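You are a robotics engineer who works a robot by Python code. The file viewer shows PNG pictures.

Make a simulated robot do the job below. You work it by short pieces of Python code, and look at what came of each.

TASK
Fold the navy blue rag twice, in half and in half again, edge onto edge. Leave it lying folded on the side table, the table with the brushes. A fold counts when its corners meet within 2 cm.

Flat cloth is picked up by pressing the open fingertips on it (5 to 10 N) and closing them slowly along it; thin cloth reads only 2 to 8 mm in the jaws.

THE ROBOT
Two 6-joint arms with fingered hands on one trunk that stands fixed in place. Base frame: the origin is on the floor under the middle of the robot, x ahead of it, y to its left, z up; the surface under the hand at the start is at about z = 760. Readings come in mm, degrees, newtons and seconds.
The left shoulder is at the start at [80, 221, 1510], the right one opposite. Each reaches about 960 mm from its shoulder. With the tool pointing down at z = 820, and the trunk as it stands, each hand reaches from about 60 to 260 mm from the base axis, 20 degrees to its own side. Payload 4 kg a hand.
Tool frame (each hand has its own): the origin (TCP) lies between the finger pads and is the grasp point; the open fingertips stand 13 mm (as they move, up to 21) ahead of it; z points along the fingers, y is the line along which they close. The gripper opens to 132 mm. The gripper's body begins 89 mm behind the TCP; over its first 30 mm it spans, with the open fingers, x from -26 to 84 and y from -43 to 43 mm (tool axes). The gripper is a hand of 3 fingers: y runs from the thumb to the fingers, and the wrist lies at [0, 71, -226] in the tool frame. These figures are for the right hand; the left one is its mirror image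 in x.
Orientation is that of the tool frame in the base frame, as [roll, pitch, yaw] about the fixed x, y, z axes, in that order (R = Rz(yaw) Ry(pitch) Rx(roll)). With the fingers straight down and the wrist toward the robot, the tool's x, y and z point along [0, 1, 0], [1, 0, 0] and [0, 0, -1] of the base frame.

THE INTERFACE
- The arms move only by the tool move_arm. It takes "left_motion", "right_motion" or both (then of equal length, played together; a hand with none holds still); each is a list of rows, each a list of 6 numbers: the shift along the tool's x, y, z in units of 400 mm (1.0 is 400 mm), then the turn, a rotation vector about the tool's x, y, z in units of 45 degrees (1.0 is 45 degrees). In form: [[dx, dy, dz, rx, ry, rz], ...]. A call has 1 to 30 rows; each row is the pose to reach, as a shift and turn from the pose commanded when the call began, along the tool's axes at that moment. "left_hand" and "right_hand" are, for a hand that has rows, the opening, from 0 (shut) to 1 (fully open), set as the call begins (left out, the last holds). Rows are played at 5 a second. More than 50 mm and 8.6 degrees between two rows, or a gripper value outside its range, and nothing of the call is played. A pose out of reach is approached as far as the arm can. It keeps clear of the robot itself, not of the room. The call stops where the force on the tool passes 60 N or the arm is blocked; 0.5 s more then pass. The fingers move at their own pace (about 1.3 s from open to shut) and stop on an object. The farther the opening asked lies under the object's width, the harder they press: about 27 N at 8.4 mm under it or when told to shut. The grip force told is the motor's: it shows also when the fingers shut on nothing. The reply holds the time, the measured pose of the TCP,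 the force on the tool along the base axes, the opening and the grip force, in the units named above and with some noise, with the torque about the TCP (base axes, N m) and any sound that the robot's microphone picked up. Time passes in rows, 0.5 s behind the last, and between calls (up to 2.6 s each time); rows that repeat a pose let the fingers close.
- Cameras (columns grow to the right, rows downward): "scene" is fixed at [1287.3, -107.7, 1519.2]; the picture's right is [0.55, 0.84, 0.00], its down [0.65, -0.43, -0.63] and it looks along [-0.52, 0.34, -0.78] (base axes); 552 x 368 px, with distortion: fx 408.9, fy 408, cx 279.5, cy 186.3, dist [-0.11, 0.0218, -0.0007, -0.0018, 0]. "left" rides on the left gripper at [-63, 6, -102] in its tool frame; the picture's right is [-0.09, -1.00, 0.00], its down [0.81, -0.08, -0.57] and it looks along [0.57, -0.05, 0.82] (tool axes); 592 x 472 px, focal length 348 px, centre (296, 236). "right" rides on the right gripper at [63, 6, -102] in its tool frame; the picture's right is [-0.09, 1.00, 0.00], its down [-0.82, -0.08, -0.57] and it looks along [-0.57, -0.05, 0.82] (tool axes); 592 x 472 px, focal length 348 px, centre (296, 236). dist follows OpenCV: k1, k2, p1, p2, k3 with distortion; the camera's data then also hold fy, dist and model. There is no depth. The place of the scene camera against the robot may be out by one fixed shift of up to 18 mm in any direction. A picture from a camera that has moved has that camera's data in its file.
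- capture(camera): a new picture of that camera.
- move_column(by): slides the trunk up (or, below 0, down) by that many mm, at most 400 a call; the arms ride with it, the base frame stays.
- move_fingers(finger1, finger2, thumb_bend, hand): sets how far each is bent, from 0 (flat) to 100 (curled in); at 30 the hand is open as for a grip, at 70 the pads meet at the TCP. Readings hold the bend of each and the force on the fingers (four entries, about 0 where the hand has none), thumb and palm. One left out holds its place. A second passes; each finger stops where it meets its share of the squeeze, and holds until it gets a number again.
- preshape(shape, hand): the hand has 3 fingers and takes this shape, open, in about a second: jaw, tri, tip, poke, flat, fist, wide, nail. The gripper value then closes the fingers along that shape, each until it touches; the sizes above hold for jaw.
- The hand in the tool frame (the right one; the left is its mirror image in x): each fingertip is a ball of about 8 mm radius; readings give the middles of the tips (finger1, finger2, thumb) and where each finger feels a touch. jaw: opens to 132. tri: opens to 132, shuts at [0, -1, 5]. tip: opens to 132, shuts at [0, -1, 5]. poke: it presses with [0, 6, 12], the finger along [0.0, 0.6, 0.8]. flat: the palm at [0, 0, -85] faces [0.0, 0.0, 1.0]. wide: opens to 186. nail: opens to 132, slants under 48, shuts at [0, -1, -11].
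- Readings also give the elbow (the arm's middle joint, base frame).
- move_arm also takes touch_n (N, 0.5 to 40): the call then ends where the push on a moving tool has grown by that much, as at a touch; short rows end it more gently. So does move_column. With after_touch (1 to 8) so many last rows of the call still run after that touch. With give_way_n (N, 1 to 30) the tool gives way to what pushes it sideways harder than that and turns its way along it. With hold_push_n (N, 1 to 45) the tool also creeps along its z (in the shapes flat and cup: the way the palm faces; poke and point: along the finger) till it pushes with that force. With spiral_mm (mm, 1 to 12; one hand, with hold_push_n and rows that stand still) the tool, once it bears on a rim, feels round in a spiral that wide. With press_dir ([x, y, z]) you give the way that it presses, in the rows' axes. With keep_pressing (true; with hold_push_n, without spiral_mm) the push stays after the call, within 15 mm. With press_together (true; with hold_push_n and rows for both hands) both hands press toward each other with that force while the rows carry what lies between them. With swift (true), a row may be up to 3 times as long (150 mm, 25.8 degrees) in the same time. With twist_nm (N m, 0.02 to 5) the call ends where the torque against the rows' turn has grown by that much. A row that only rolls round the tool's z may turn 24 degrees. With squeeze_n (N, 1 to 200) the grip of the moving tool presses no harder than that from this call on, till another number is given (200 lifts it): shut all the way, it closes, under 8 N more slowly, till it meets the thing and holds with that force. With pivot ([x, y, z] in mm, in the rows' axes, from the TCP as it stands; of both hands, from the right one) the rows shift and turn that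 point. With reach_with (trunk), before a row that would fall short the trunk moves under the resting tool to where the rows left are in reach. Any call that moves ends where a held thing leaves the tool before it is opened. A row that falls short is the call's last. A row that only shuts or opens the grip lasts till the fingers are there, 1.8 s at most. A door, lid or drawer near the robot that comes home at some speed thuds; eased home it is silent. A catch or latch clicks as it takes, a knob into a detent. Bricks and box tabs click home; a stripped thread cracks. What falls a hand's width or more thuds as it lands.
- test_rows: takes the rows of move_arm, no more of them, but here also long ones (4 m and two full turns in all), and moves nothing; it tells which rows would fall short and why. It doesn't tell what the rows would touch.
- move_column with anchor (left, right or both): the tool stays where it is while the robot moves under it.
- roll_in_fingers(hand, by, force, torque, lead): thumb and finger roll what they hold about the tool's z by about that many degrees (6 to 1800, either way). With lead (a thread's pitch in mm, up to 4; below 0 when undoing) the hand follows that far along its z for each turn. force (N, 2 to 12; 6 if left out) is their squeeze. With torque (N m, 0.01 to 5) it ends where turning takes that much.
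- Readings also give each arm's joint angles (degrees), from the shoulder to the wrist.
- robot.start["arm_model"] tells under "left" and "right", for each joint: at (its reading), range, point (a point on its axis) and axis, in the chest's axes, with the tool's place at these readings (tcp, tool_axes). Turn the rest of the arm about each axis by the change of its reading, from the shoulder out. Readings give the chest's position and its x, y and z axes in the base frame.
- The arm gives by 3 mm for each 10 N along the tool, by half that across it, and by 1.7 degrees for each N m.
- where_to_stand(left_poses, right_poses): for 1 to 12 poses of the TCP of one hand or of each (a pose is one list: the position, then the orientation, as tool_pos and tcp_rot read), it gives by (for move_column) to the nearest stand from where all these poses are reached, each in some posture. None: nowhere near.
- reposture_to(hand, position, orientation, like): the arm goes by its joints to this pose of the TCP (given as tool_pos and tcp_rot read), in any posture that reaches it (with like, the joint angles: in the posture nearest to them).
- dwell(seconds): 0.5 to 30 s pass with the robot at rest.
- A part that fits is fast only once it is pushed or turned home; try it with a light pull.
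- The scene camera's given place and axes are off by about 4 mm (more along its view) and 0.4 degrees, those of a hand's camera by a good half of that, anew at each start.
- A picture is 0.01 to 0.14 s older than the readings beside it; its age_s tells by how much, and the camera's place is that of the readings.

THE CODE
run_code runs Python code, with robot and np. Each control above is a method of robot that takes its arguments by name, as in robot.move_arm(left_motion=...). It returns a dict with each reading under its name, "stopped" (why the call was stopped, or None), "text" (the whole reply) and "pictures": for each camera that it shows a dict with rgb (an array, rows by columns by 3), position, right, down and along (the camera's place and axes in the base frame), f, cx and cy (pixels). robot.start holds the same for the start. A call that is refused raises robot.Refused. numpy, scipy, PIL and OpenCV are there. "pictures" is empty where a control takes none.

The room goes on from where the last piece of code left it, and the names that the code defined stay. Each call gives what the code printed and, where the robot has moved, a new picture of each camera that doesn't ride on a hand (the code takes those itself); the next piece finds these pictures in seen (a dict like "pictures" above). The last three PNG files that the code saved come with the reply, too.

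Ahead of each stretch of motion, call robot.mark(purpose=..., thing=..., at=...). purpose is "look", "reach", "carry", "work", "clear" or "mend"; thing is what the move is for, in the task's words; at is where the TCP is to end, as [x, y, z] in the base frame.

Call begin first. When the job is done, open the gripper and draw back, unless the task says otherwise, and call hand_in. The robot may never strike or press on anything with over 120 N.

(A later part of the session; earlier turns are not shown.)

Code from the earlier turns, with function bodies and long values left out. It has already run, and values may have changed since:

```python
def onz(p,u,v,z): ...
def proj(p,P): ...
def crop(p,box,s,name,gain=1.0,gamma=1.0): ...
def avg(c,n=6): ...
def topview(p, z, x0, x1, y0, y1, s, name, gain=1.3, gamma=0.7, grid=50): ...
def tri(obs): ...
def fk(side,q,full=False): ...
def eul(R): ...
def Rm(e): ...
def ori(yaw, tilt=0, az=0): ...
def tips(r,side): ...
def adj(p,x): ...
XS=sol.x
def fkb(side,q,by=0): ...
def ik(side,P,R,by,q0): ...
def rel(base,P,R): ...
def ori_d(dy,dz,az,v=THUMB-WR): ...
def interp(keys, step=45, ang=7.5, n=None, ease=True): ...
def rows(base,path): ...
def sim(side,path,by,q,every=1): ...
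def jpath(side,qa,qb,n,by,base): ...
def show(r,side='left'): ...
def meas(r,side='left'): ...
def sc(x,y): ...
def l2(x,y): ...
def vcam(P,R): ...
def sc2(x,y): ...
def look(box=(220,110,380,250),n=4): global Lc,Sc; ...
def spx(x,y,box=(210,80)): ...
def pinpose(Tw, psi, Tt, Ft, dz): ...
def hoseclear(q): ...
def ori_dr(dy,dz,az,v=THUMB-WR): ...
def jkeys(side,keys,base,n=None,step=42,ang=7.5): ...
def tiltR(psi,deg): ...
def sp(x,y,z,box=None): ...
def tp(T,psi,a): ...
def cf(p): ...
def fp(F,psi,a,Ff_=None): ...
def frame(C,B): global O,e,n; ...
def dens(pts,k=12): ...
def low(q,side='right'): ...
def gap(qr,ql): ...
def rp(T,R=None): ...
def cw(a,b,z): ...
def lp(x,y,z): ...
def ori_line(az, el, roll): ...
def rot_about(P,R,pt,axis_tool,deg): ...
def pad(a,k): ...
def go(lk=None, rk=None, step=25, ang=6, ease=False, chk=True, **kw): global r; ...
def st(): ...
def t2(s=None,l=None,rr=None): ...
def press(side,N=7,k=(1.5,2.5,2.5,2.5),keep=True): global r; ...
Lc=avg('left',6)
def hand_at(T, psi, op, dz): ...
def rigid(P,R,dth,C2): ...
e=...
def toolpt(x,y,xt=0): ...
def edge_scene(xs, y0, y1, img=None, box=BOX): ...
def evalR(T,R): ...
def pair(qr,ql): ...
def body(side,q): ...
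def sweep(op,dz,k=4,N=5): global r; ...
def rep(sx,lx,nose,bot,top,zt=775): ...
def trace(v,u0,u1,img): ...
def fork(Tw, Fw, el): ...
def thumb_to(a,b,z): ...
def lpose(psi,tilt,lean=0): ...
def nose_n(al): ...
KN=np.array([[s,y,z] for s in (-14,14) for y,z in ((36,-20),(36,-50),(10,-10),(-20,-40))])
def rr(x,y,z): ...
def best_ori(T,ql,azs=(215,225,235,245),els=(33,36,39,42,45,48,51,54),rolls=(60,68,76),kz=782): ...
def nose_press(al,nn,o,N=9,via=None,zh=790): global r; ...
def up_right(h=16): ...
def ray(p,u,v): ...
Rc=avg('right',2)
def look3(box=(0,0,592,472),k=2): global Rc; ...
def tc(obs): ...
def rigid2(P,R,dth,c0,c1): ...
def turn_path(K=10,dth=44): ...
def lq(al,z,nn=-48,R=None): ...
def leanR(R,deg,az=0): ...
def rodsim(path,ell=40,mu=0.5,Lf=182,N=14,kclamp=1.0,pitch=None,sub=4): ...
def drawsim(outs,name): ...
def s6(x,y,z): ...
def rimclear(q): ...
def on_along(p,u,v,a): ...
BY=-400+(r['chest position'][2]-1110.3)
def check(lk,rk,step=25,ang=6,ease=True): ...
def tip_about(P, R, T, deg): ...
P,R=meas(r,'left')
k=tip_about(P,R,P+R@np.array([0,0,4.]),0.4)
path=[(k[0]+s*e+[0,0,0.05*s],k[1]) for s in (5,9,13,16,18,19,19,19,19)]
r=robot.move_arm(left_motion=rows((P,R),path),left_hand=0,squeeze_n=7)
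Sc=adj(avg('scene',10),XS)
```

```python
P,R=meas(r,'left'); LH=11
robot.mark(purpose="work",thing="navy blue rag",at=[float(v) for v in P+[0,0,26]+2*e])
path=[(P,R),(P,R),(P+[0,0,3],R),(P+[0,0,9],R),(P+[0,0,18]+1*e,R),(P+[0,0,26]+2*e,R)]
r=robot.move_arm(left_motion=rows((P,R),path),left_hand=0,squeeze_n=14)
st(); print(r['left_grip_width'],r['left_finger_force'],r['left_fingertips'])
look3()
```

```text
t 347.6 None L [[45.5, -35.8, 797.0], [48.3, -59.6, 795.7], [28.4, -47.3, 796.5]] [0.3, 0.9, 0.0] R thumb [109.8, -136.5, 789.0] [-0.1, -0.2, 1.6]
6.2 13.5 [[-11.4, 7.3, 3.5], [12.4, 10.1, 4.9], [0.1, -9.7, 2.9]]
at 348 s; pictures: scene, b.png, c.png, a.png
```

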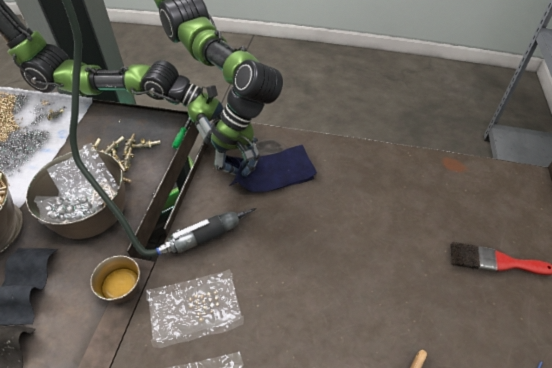

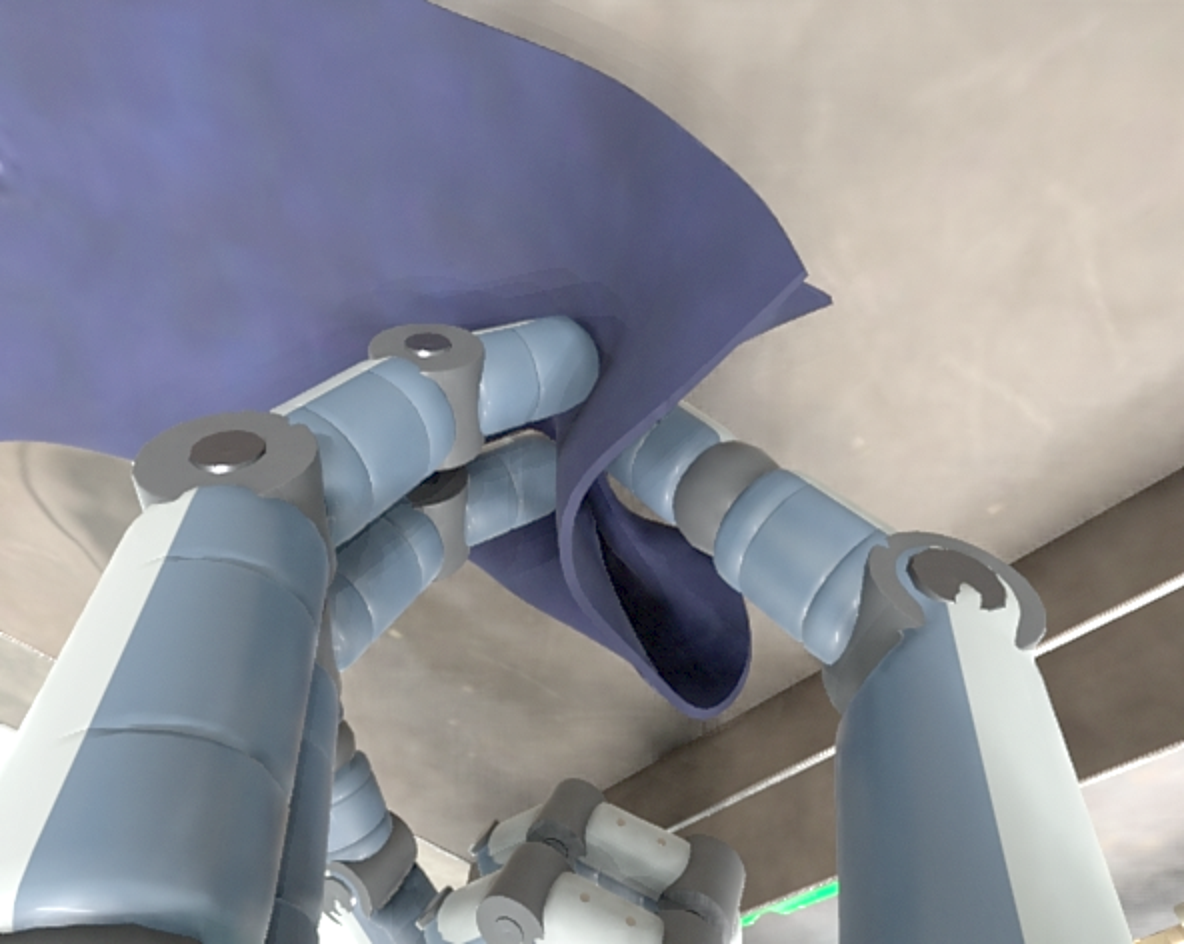

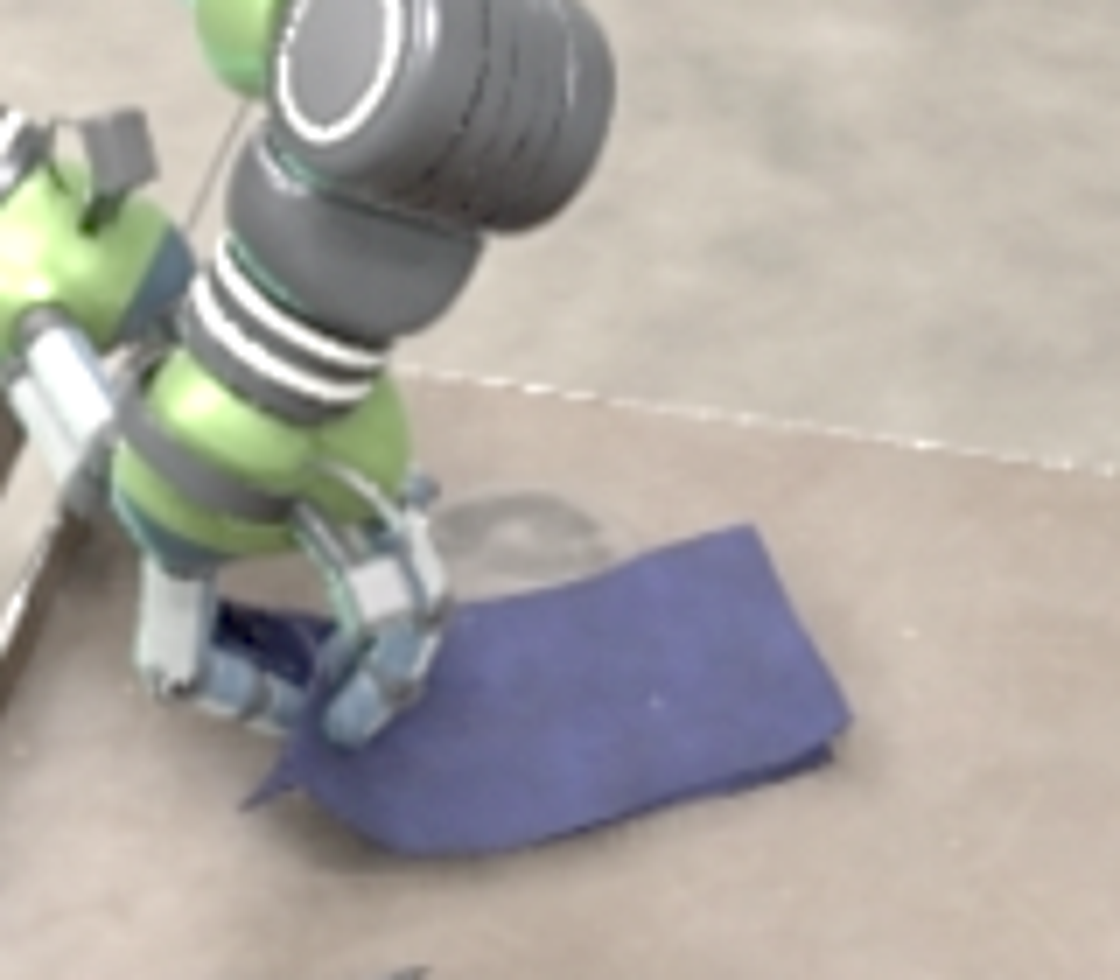

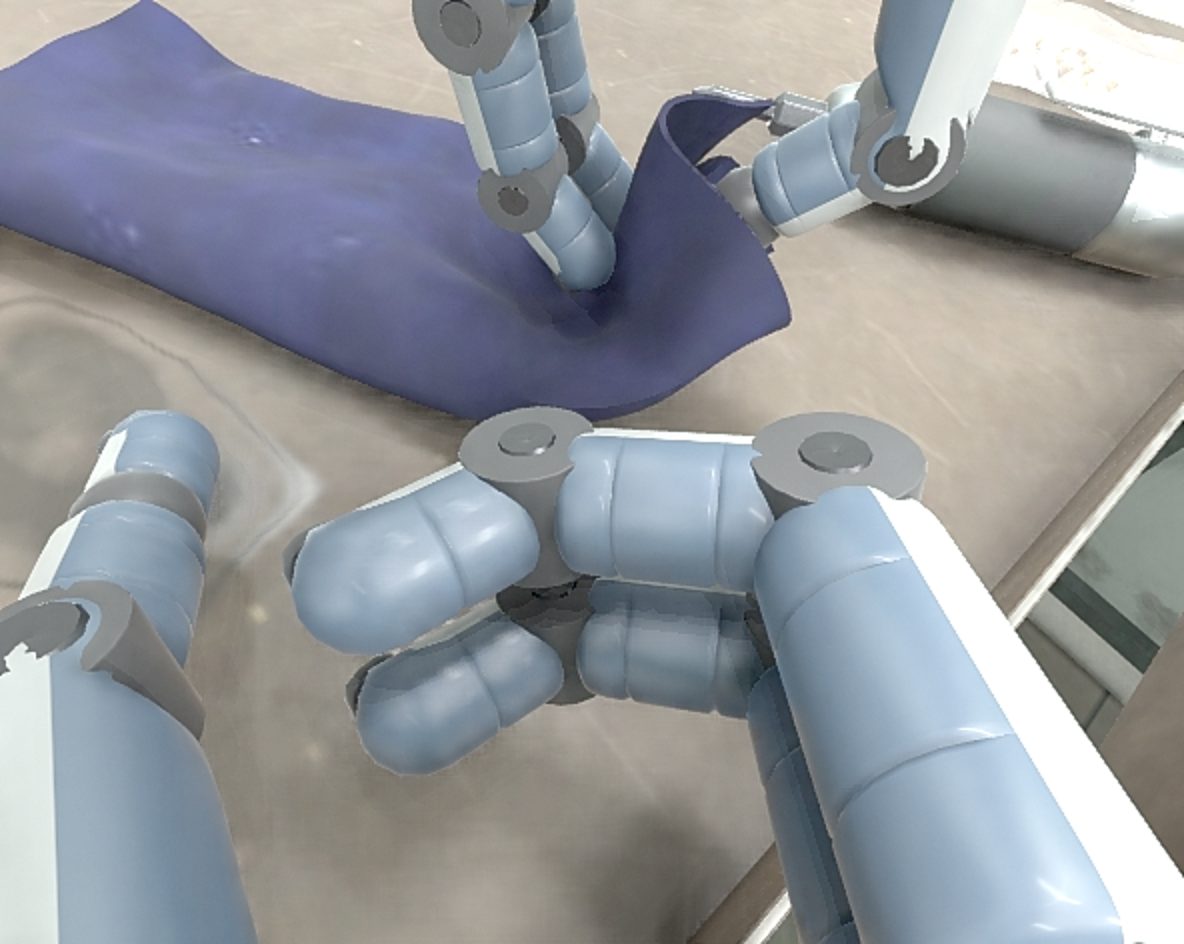

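```python
print('B',cf(sp(832,758,767)),'A',t2(s=(853,718),rr=(148,2)),'NL',cf(sp(750,524,786)),'speck',t2(s=(657,701),rr=(254,140)))
print('free',[cf(sp(x,y,767)).tolist() for x,y in [(600,828),(700,797),(790,772)]],'hem',[cf(sp(x,y,778)).tolist() for x,y in [(460,604),(560,588),(650,553)]])
print('C',t2(s=(242,808),l=(832,300)),'D',t2(l=(806,272),rr=(772,102)),'NR',t2(l=(703,716),rr=(790,320)))
```

```text
B [200.6  24.4 767. ] A ([211.4, 19.2, 778.7], 1.2) NL [216.6 -71.8 786. ] speck ([157.1, -21.5, 771.5], 1.7)
free [[115.1, 19.4, 767.0], [151.7, 21.2, 767.0], [184.6, 24.1, 767.0]] hem [[109.0, -85.6, 778.0], [144.5, -78.0, 778.0], [181.1, -80.6, 778.0]]
C ([3.6, -21.6, 789.6], 1.1) D ([18.0, -9.1, 820.0], 1.5) NR ([12.1, -91.2, 822.3], 1.4)
at 348 s; pictures: none, as the robot has not moved
```

```python
lk=[(cw(48,-48,825),tiltR(89,2)),(cw(72,-49,855),ori(97))]
robot.mark(purpose="work",thing="navy blue rag",at=[float(v) for v in lk[-1][0]])
go(lk=lk,step=10,ang=3,ease=True); print(r['left_grip_width'])
look3()
```

```text
rows 9 err 0.0 gap 46.0 hose 203.0 low 836.0
t 349.8 None L [[82.8, -40.3, 852.8], [79.3, -64.0, 851.4], [63.4, -47.0, 853.4]] [0.8, 0.4, -0.2] R thumb [109.9, -136.5, 788.9] [-0.1, 0.8, -0.9]
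5.9
at 350 s; pictures: scene, b.png, c.png, a.png
```

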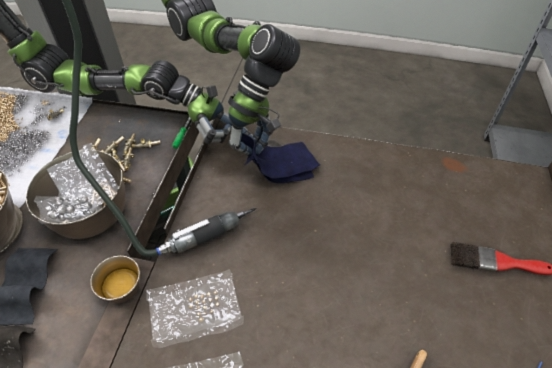

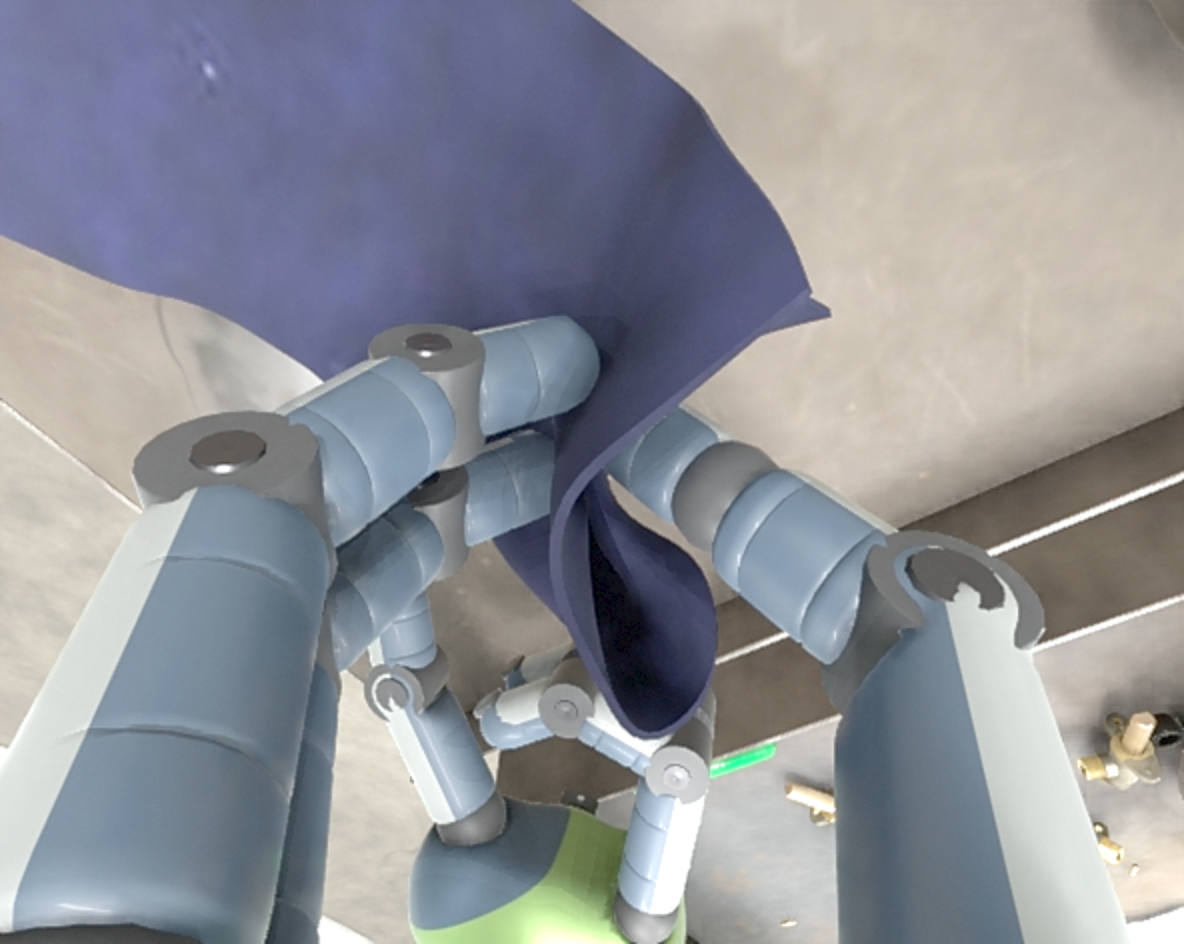

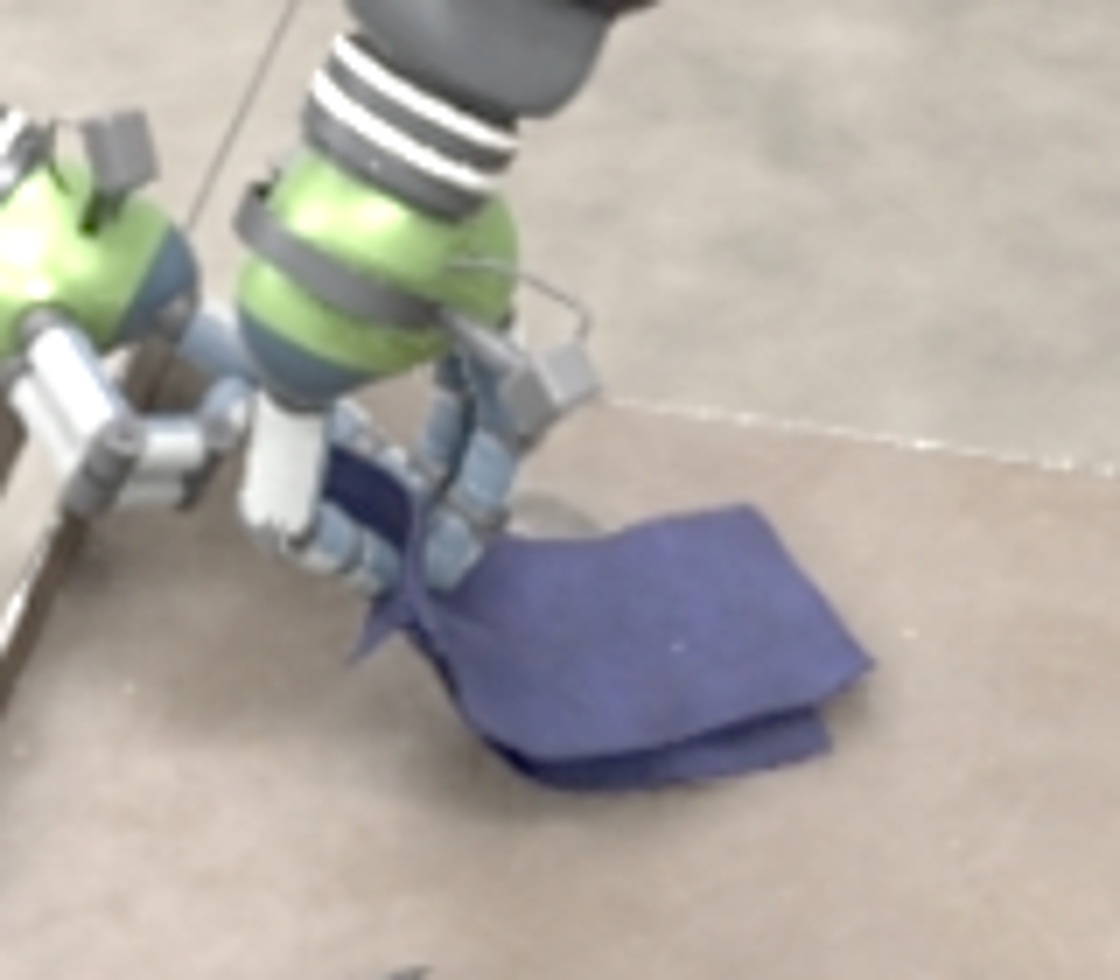

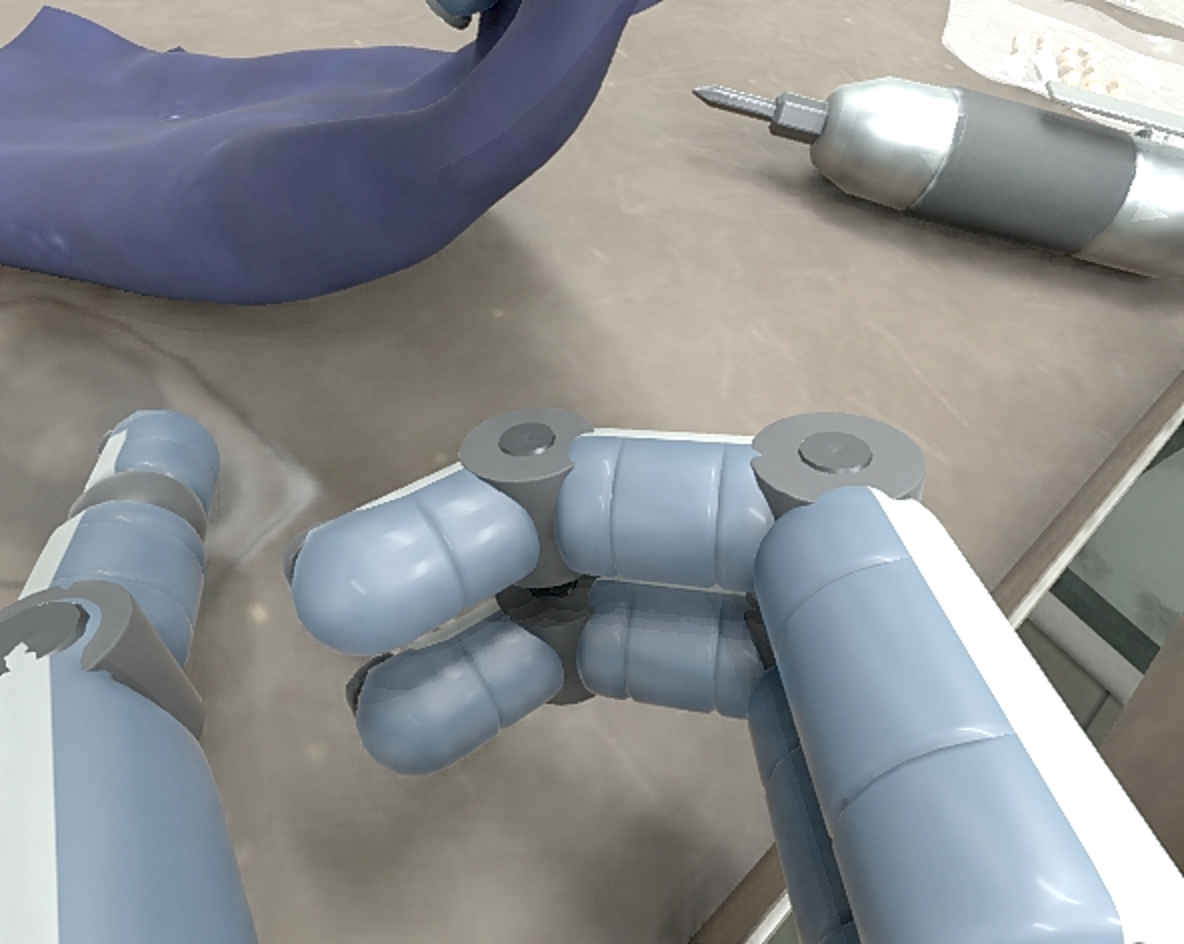

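```python
print('B',t2(s=(831,748),rr=(180,46)),'A',t2(s=(876,663),rr=(45,6)),'NL',cf(sp(750,504,786)),cf(sp(750,504,780)),'speck',t2(s=(679,647),rr=(173,117),l=(208,70)))
print('free bottom',[cf(sp(x,y,z)).tolist() for x,y,z in [(600,790,772),(700,781,766),(770,768,766)]],'hem',[cf(sp(x,y,z)).tolist() for x,y,z in [(540,540,795),(600,538,785),(650,521,783)]])
print('hem pts',t2(s=(600,538),l=(165,295)),t2(s=(650,521),l=(110,283)))
print('C',t2(s=(345,665),l=(831,315)),'D',lp(808,290,880))
print('hem in right cam',[[rr(x,y,z).tolist() for z in (770,785)] for x,y in [(0,265),(120,288),(240,303),(340,290),(430,258)]])
```

```text
B ([204.2, 19.2, 767.1], 1.7) A ([230.9, -0.1, 779.2], 1.6) NL [221.2 -81.  786. ] [224.1 -86.3 780. ] speck ([170.8, -33.6, 780.5], 1.2)
free bottom [[120.3, 8.1, 772.0], [155.2, 14.1, 766.0], [179.6, 18.9, 766.0]] hem [[141.1, -87.5, 795.0], [164.9, -88.6, 785.0], [185.8, -90.7, 783.0]]
hem pts ([163.4, -77.6, 800.0], 4.5) ([184.7, -86.6, 788.9], 1.5)
C ([42.4, -16.6, 846.3], 0.4) D [ 62.4  -6.4 880. ]
hem in right cam [[[186.5, -90.7, 770.0], [170.3, -102.0, 785.0]], [[159.3, -87.0, 770.0], [146.2, -98.7, 785.0]], [[132.6, -80.7, 770.0], [122.4, -93.1, 785.0]], [[112.9, -66.8, 770.0], [104.9, -80.8, 785.0]], [[96.4, -45.5, 770.0], [90.2, -61.8, 785.0]]]
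at 350 s; pictures: none, as the robot has not moved
```

```python
ql0=np.array(r['left_joint angles']); qr0=np.array(r['right_joint angles']); LH=9
for al,nn,z,psi,ln in [(72,-49,855,97,0),(120,-44,862,88,0),(160,-42,830,82,3),(178,-40,779,78,8)]:
    q,e1=lq(al,z,nn,leanR(ori(psi),ln,10)); res=[]
    for az in (186,192,198,204):
        for el in (21,24,27,30):
            R_=ori_line(az,el,92); P_,_=rp(cw(186,-72,773),R_); q2,e2=ik('right',P_,R_,BY,qr0); kn=P_+KN@R_.T
            if e2<1 and low(q2)>=816 and rimclear(q2)>=20: res.append((gap(q2,q),az,el,rimclear(q2),round(max(cf(k)[1] for k in kn)),round(kn[:,2].min()),pair(q2,q)[1::2]))
    res.sort(reverse=True); print((al,z),q[3].round(),round(e1,1),res[:4])
```

```text
(72, 855) 60.0 0.0 [(19, 204, 21, 30, -78, 783, ('fing', 'fing')), (16, 204, 24, 44, -76, 786, ('fing', 'fing')), (13, 198, 24, 47, -85, 786, ('fa5', 'up5')), (12, 204, 27, 57, -75, 789, ('fing', 'fing'))]
(120, 862) 48.0 0.0 [(39, 198, 24, 47, -85, 786, ('fing', 'fing')), (38, 204, 21, 30, -78, 783, ('fing', 'fing')), (35, 198, 27, 60, -83, 789, ('fing', 'fing')), (34, 204, 24, 44, -76, 786, ('fing', 'fing'))]
(160, 830) 38.0 0.0 [(32, 204, 30, 70, -73, 792, ('thumb', 'fing')), (32, 204, 27, 57, -75, 789, ('thumb', 'fing')), (32, 204, 24, 44, -76, 786, ('thumb', 'fing')), (32, 204, 21, 30, -78, 783, ('thumb', 'fing'))]
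(178, 779) 31.0 0.0 [(3, 192, 30, 80, -89, 792, ('thumb', 'fing')), (2, 204, 30, 70, -73, 792, ('thumb', 'fing')), (2, 204, 27, 57, -75, 789, ('thumb', 'fing')), (2, 204, 24, 44, -76, 786, ('thumb', 'fing'))]
at 350 s; pictures: none, as the robot has not moved
```

```python
op_=(197,25,92)
lk=[(cw(82,-49,860),ori(97)),(cw(91,-49,864),ori(96)),(cw(97,-49,866),ori(96)),(cw(100,-49,866),ori(95))]
rk=[rp(cw(155,-118,803),ori_line(207,25,92)),rp(cw(186,-82,803),ori_line(199,25,92)),rp(cw(192,-72,790),ori_line(*op_)),rp(cw(192,-71,777),ori_line(*op_))]
a,b=check(lk,rk,18,6)
print(robot.test_rows(left_motion=a,right_motion=b)['text'][:60])
robot.mark(purpose="work",thing="navy blue rag",at=[float(v) for v in rk[-1][0]])
if go(lk,rk,step=18,ang=6,ease=True):
    press('right',3,k=(1.5,2.5,2.5))
look3()
```

```text
[74.0, -49.0, 857.0] [115.0, -135.0, 791.0] 0.0 0.0 (60, 'fa7') low 840 rim 26 hose 207 kn 806
[77.0, -49.0, 858.0] [128.0, -132.0, 796.0] 0.0 0.0 (46, 'fa7') low 846 rim 35 hose 219 kn 811
[81.0, -49.0, 859.0] [144.0, -125.0, 801.0] 0.0 0.0 (31, 'fa7') low 856 rim 47 hose 229 kn 815
[84.0, -49.0, 861.0] [158.0, -116.0, 803.0] 0.0 0.0 (22, 'fa7') low 869 rim 59 hose 238 kn 817
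[88.0, -49.0, 863.0] [172.0, -102.0, 803.0] 0.0 0.0 (16, 'fa7') low 885 rim 66 hose 241 kn 817
[92.0, -49.0, 864.0] [184.0, -86.0, 803.0] 0.0 0.0 (12, 'fa6') low 902 rim 76 hose 238 kn 817
[96.0, -49.0, 866.0] [191.0, -74.0, 795.0] 0.0 0.0 (9, 'fa5') low 920 rim 74 hose 235 kn 808
[99.0, -49.0, 866.0] [192.0, -71.0, 783.0] 0.0 0.0 (12, 'fa5') low 928 rim 64 hose 231 kn 797
[100.0, -49.0, 866.0] [192.0, -71.0, 777.0] 0.0 0.0 (15, 'fa5') low 931 rim 58 hose 229 kn 791
every row is in reach
left fingertips at the last pose, as n
rows 9 err 0.0 gap 9.0 hose 207.0 low 840.0
t 352.9 None L [[111.0, -39.2, 861.6], [108.1, -63.0, 860.1], [91.8, -46.4, 862.2]] [0.0, 0.3, -0.2] R thumb [190.4, -70.9, 774.7] [-0.1, 0.2, -0.2]
t 354.0 None L [[110.9, -39.6, 861.7], [107.9, -63.4, 860.2], [91.6, -46.8, 862.3]] [-0.7, 1.0, 0.1] R thumb [191.9, -69.0, 771.3] [0.2, 0.6, 3.7]
at 354 s; pictures: scene, b.png, c.png, a.png
```

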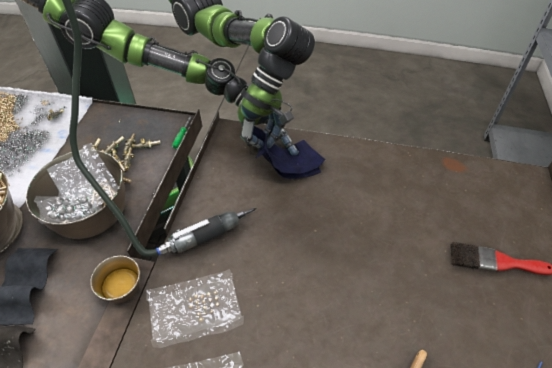

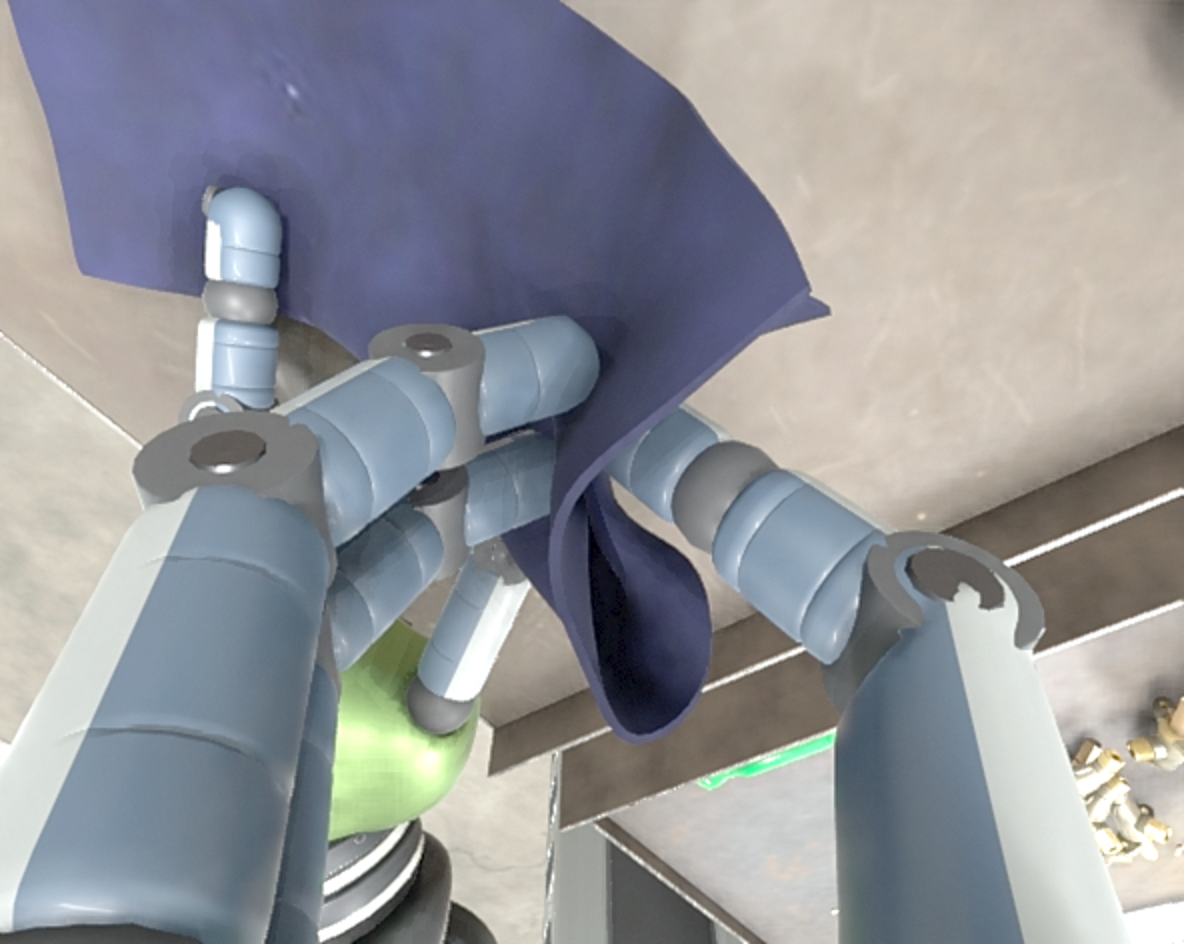

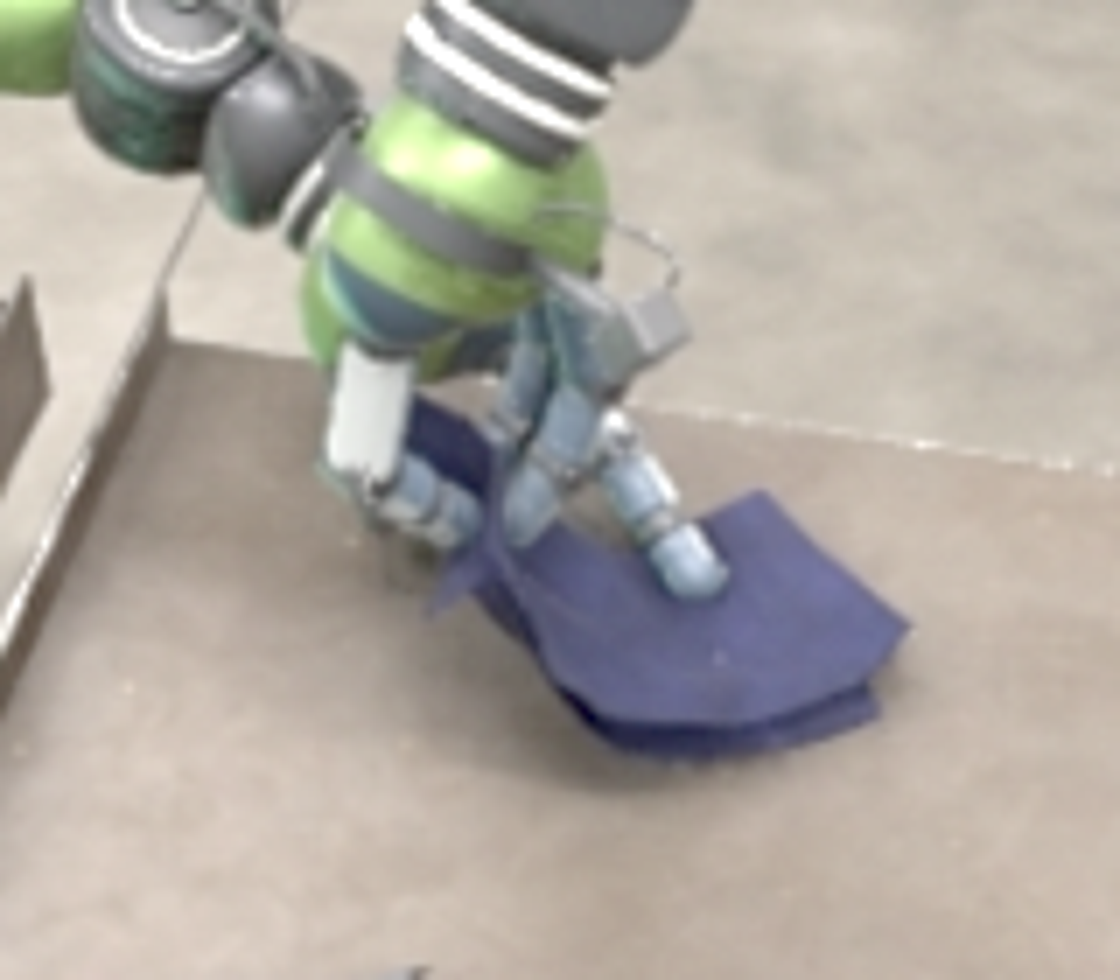

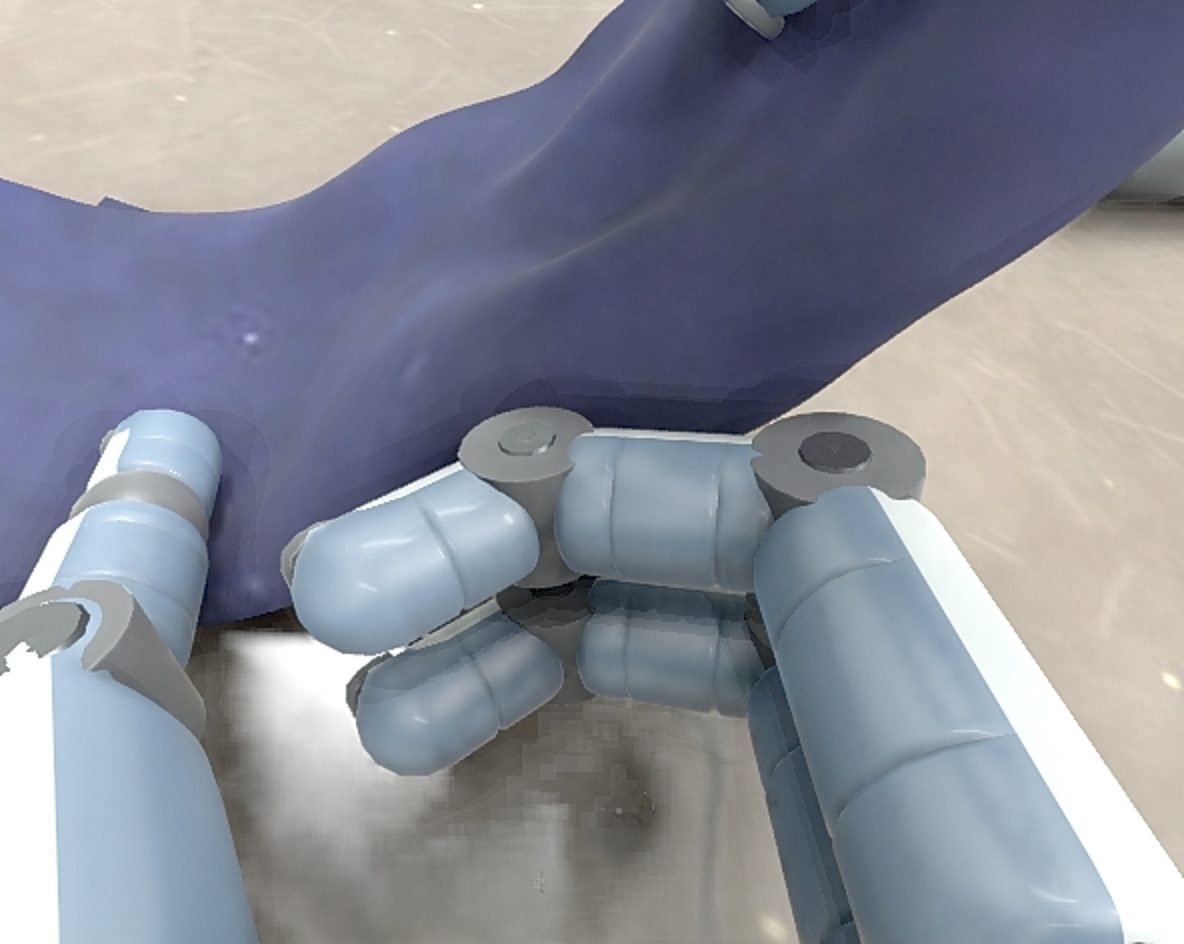

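```python
print('B',t2(s=(880,712),rr=(106,198)),'A',cf(sp(912,625,783)),'NL',t2(s=(765,490),l=(79,272)),'speck',t2(s=(720,657),rr=(250,339),l=(291,92)))
print('free bottom',[cf(sp(x,y,z)).tolist() for x,y,z in [(620,750,785),(700,757,772),(790,745,767)]])
print('left edge top',[lp(x,y,z).tolist() for x,y,z in [(79,272,783),(55,150,780),(10,5,778)]])
print('hem',[lp(x,y,z).tolist() for x,y,z in [(200,295,774),(300,322,778),(360,358,790)]],rr(205,625,772),rr(290,607,774))
print('hem mid',t2(s=(560,522),l=(362,358)))
```

```text
B ([227.6, 11.5, 766.1], 1.3) A [247.4  -6.5 783. ] NL ([236.6, -97.3, 772.7], 0.4) speck ([187.4, -33.8, 766.7], 0.8)
free bottom [[129.2, 4.7, 785.0], [157.4, 8.9, 772.0], [190.1, 13.2, 767.0]]
left edge top [[231.1, -91.7, 783.0], [236.2, -62.3, 780.0], [244.1, -33.7, 778.0]]
hem [[204.3, -92.9, 774.0], [175.4, -89.9, 778.0], [155.3, -88.8, 790.0]] [ 183.4 -101.4  772. ] [170.6 -99.6 774. ]
hem mid ([149.9, -82.7, 803.7], 3.0)
at 354 s; pictures: none, as the robot has not moved
```

```python
P,R=meas(r,'right'); T0=tips(r,'right')[2]
rk=[rp(cw(172,-86,T0[2]),ori_line(197,25,92))]
robot.mark(purpose="work",thing="navy blue rag",at=[float(v) for v in rk[-1][0]])
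ok=go(rk=rk,step=7,ease=True,hold_push_n=4,press_dir=(R.T@np.array([0,0,-1.])).tolist(),keep_pressing=True)
if ok:
    lk=[(cw(120,-54,865),ori(92)),(cw(142,-58,853),ori(88))]
    robot.mark(purpose="work",thing="navy blue rag",at=[float(v) for v in lk[-1][0]])
    go(lk=lk,step=9,ang=3,ease=True)
look3()
```

```text
rows 6 err 0.0 gap 15.0 hose 227.0 low 896.0
t 355.6 None L [[110.9, -39.5, 861.8], [107.9, -63.3, 860.3], [91.6, -46.7, 862.4]] [0.8, -0.1, 0.4] R thumb [171.5, -86.7, 772.8] [1.0, 1.3, 3.4]
rows 8 err 0.0 gap 38.0 hose 247.0 low 892.0
t 357.7 None L [[150.9, -47.9, 849.2], [150.9, -71.9, 847.9], [132.7, -57.4, 849.9]] [-0.4, -0.4, -0.3] R thumb [171.5, -86.7, 772.7] [0.4, 0.3, 3.7]
at 358 s; pictures: scene, b.png, c.png, a.png
```

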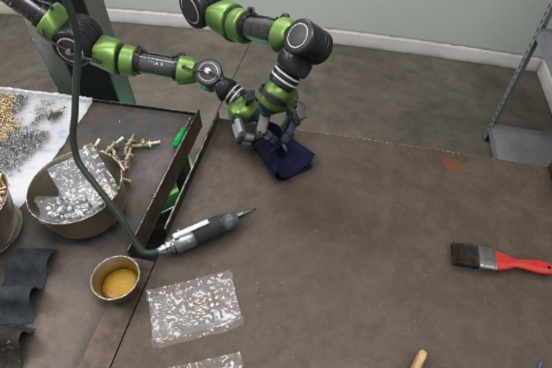

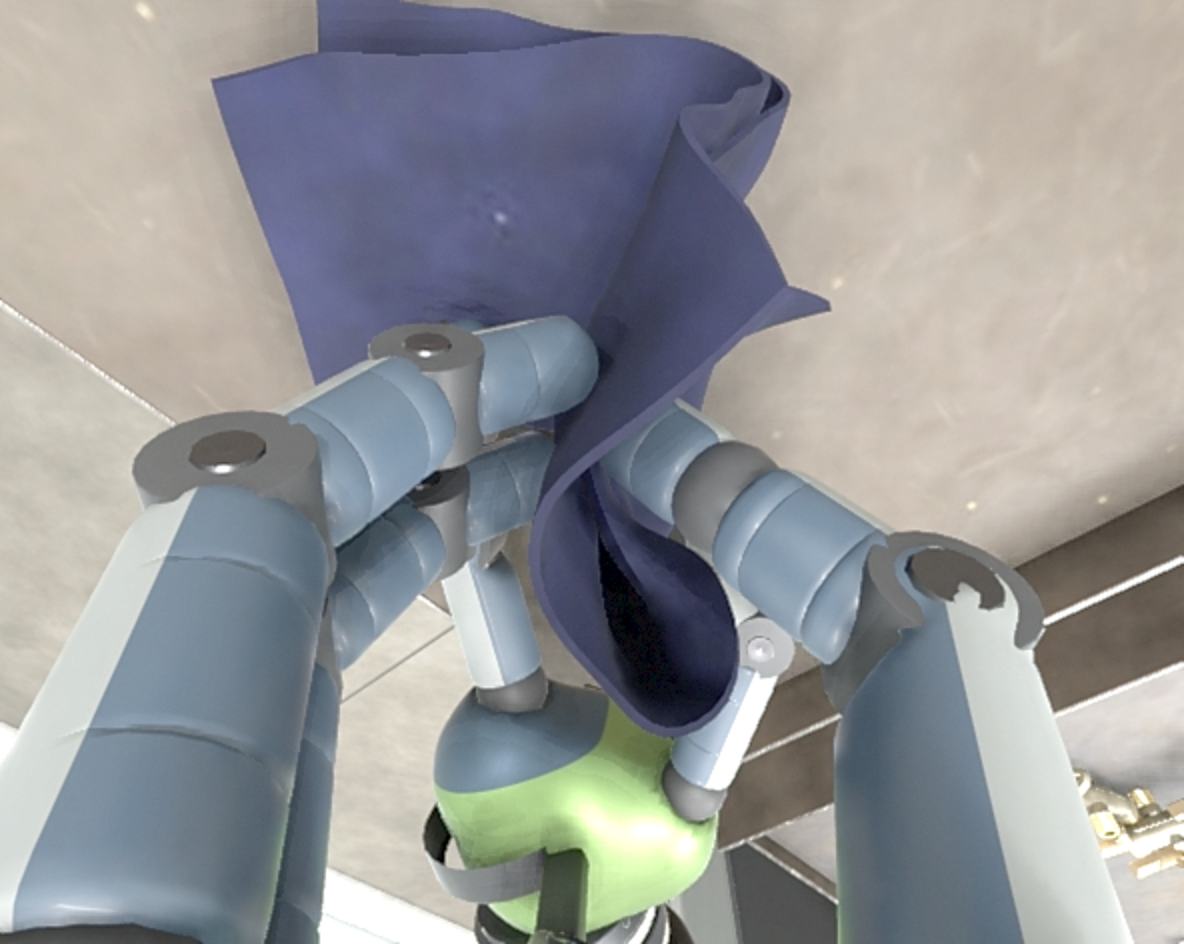

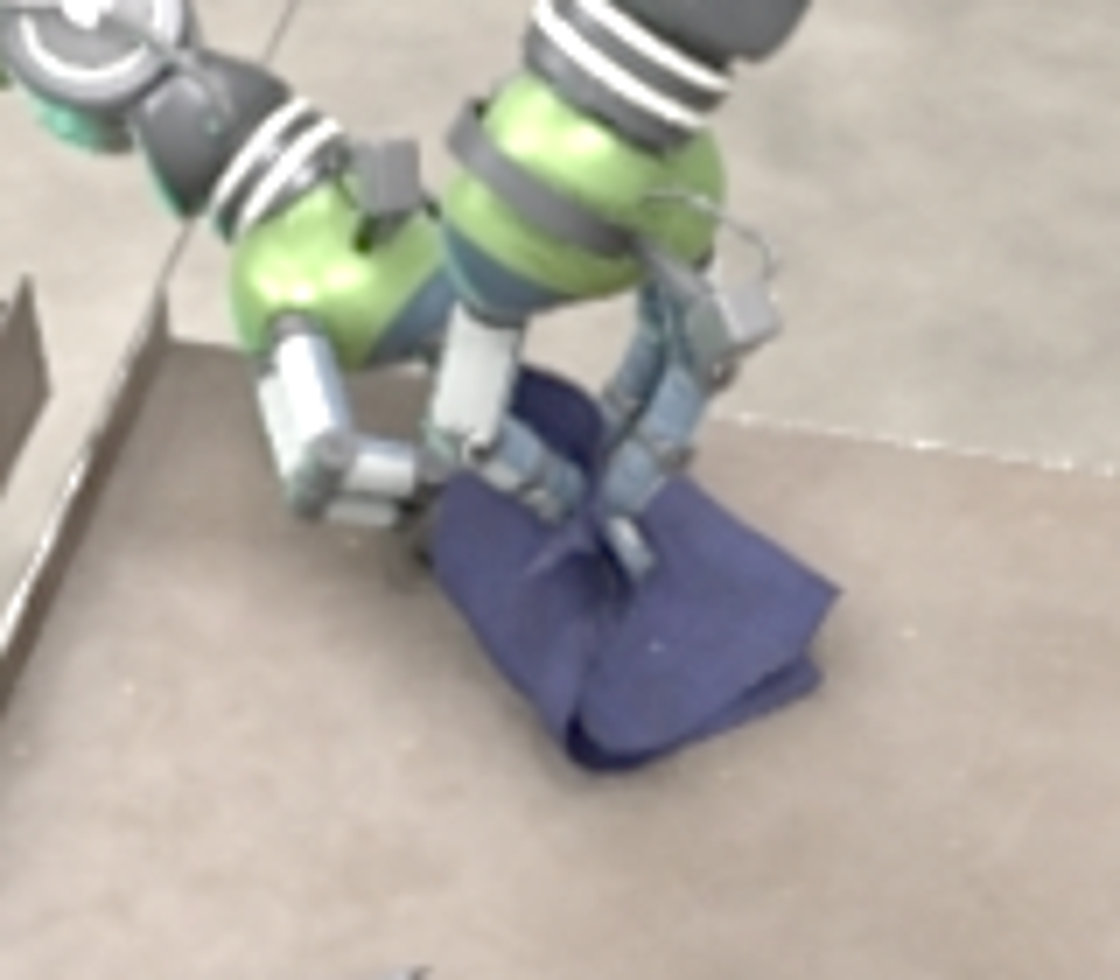

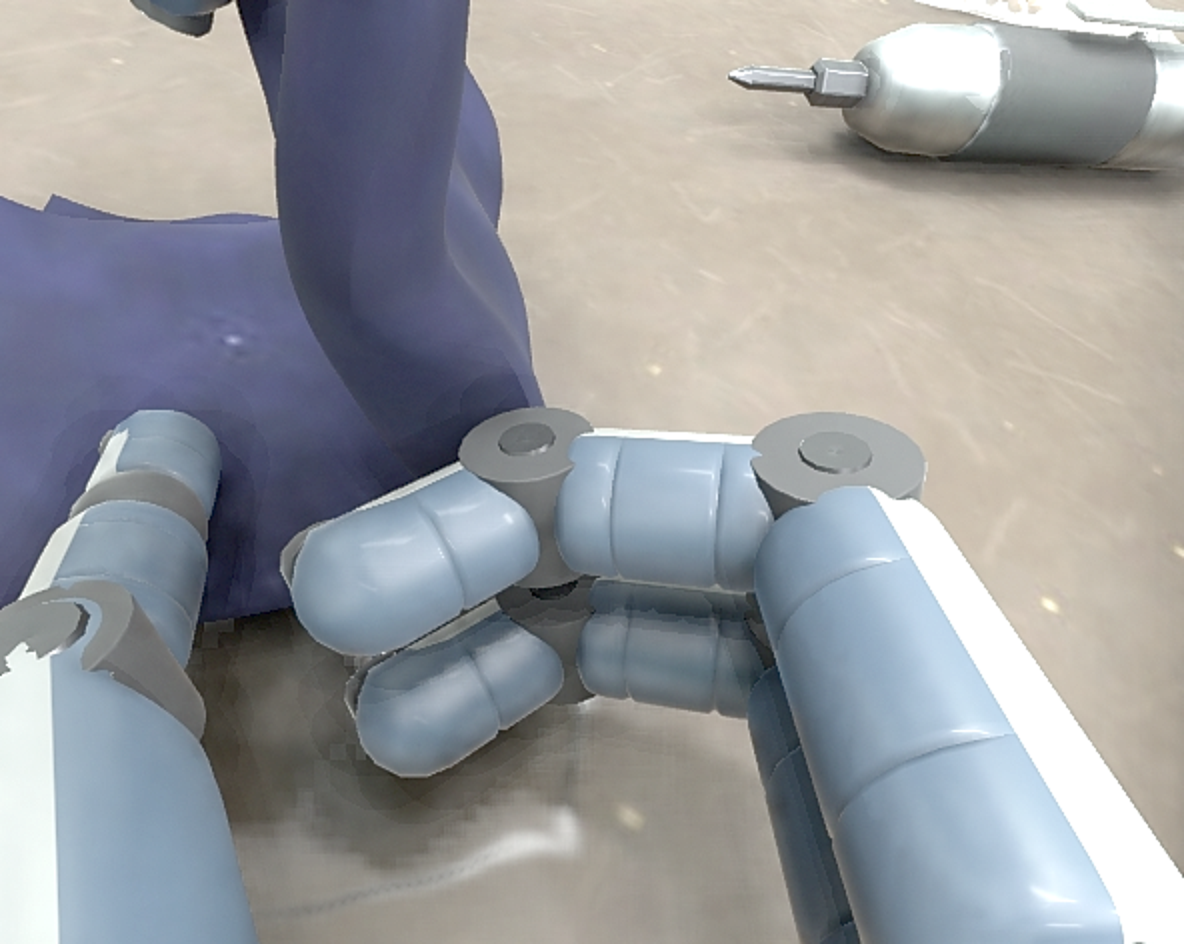

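```python
print('B',t2(s=(819,688),rr=(53,196)),'A',t2(s=(843,592),l=(212,80)),'speck',t2(s=(657,647),rr=(233,340),l=(499,218)))
print('left edge top',[lp(x,y,z).tolist() for x,y,z in [(260,200,779),(315,382,775)]],[cf(sp(x,y,z)).tolist() for x,y,z in [(760,530,778),(690,478,773)]])
print('free top',[lp(x,y,z).tolist() for x,y,z in [(318,54,778),(450,54,773),(560,40,773),(680,38,778)]])
print('free bottom',[lp(x,y,z).tolist() for x,y,z in [(400,3,765),(490,11,765),(560,31,765)]],[cf(sp(x,y,z)).tolist() for x,y,z in [(740,722,765),(660,760,765),(605,772,772)]])
print('nose free side',t2(s=(567,742),l=(790,95)),'C',t2(s=(522,578),l=(830,308)))
crop(Lc,(280,0,430,190),6,'b.png',1.7,0.6)
```

```text
B ([215.1, -8.0, 766.6], 3.2) A ([231.9, -29.6, 784.2], 0.3) speck ([169.9, -50.3, 765.1], 1.4)
left edge top [[225.1, -54.9, 779.0], [214.3, -105.5, 775.0]] [[222.4, -74.6, 778.0], [213.5, -113.8, 773.0]]
free top [[211.1, -20.9, 778.0], [183.7, -15.5, 773.0], [160.0, -7.7, 773.0], [134.5, -1.6, 778.0]]
free bottom [[196.9, -8.7, 765.0], [176.8, -6.0, 765.0], [160.5, -6.5, 765.0]] [[180.1, -4.9, 765.0], [147.2, -0.8, 765.0], [125.2, 1.6, 772.0]]
nose free side ([111.8, -4.9, 788.5], 2.2) C ([108.4, -29.5, 845.7], 1.1)
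at 358 s; pictures: b.png
```

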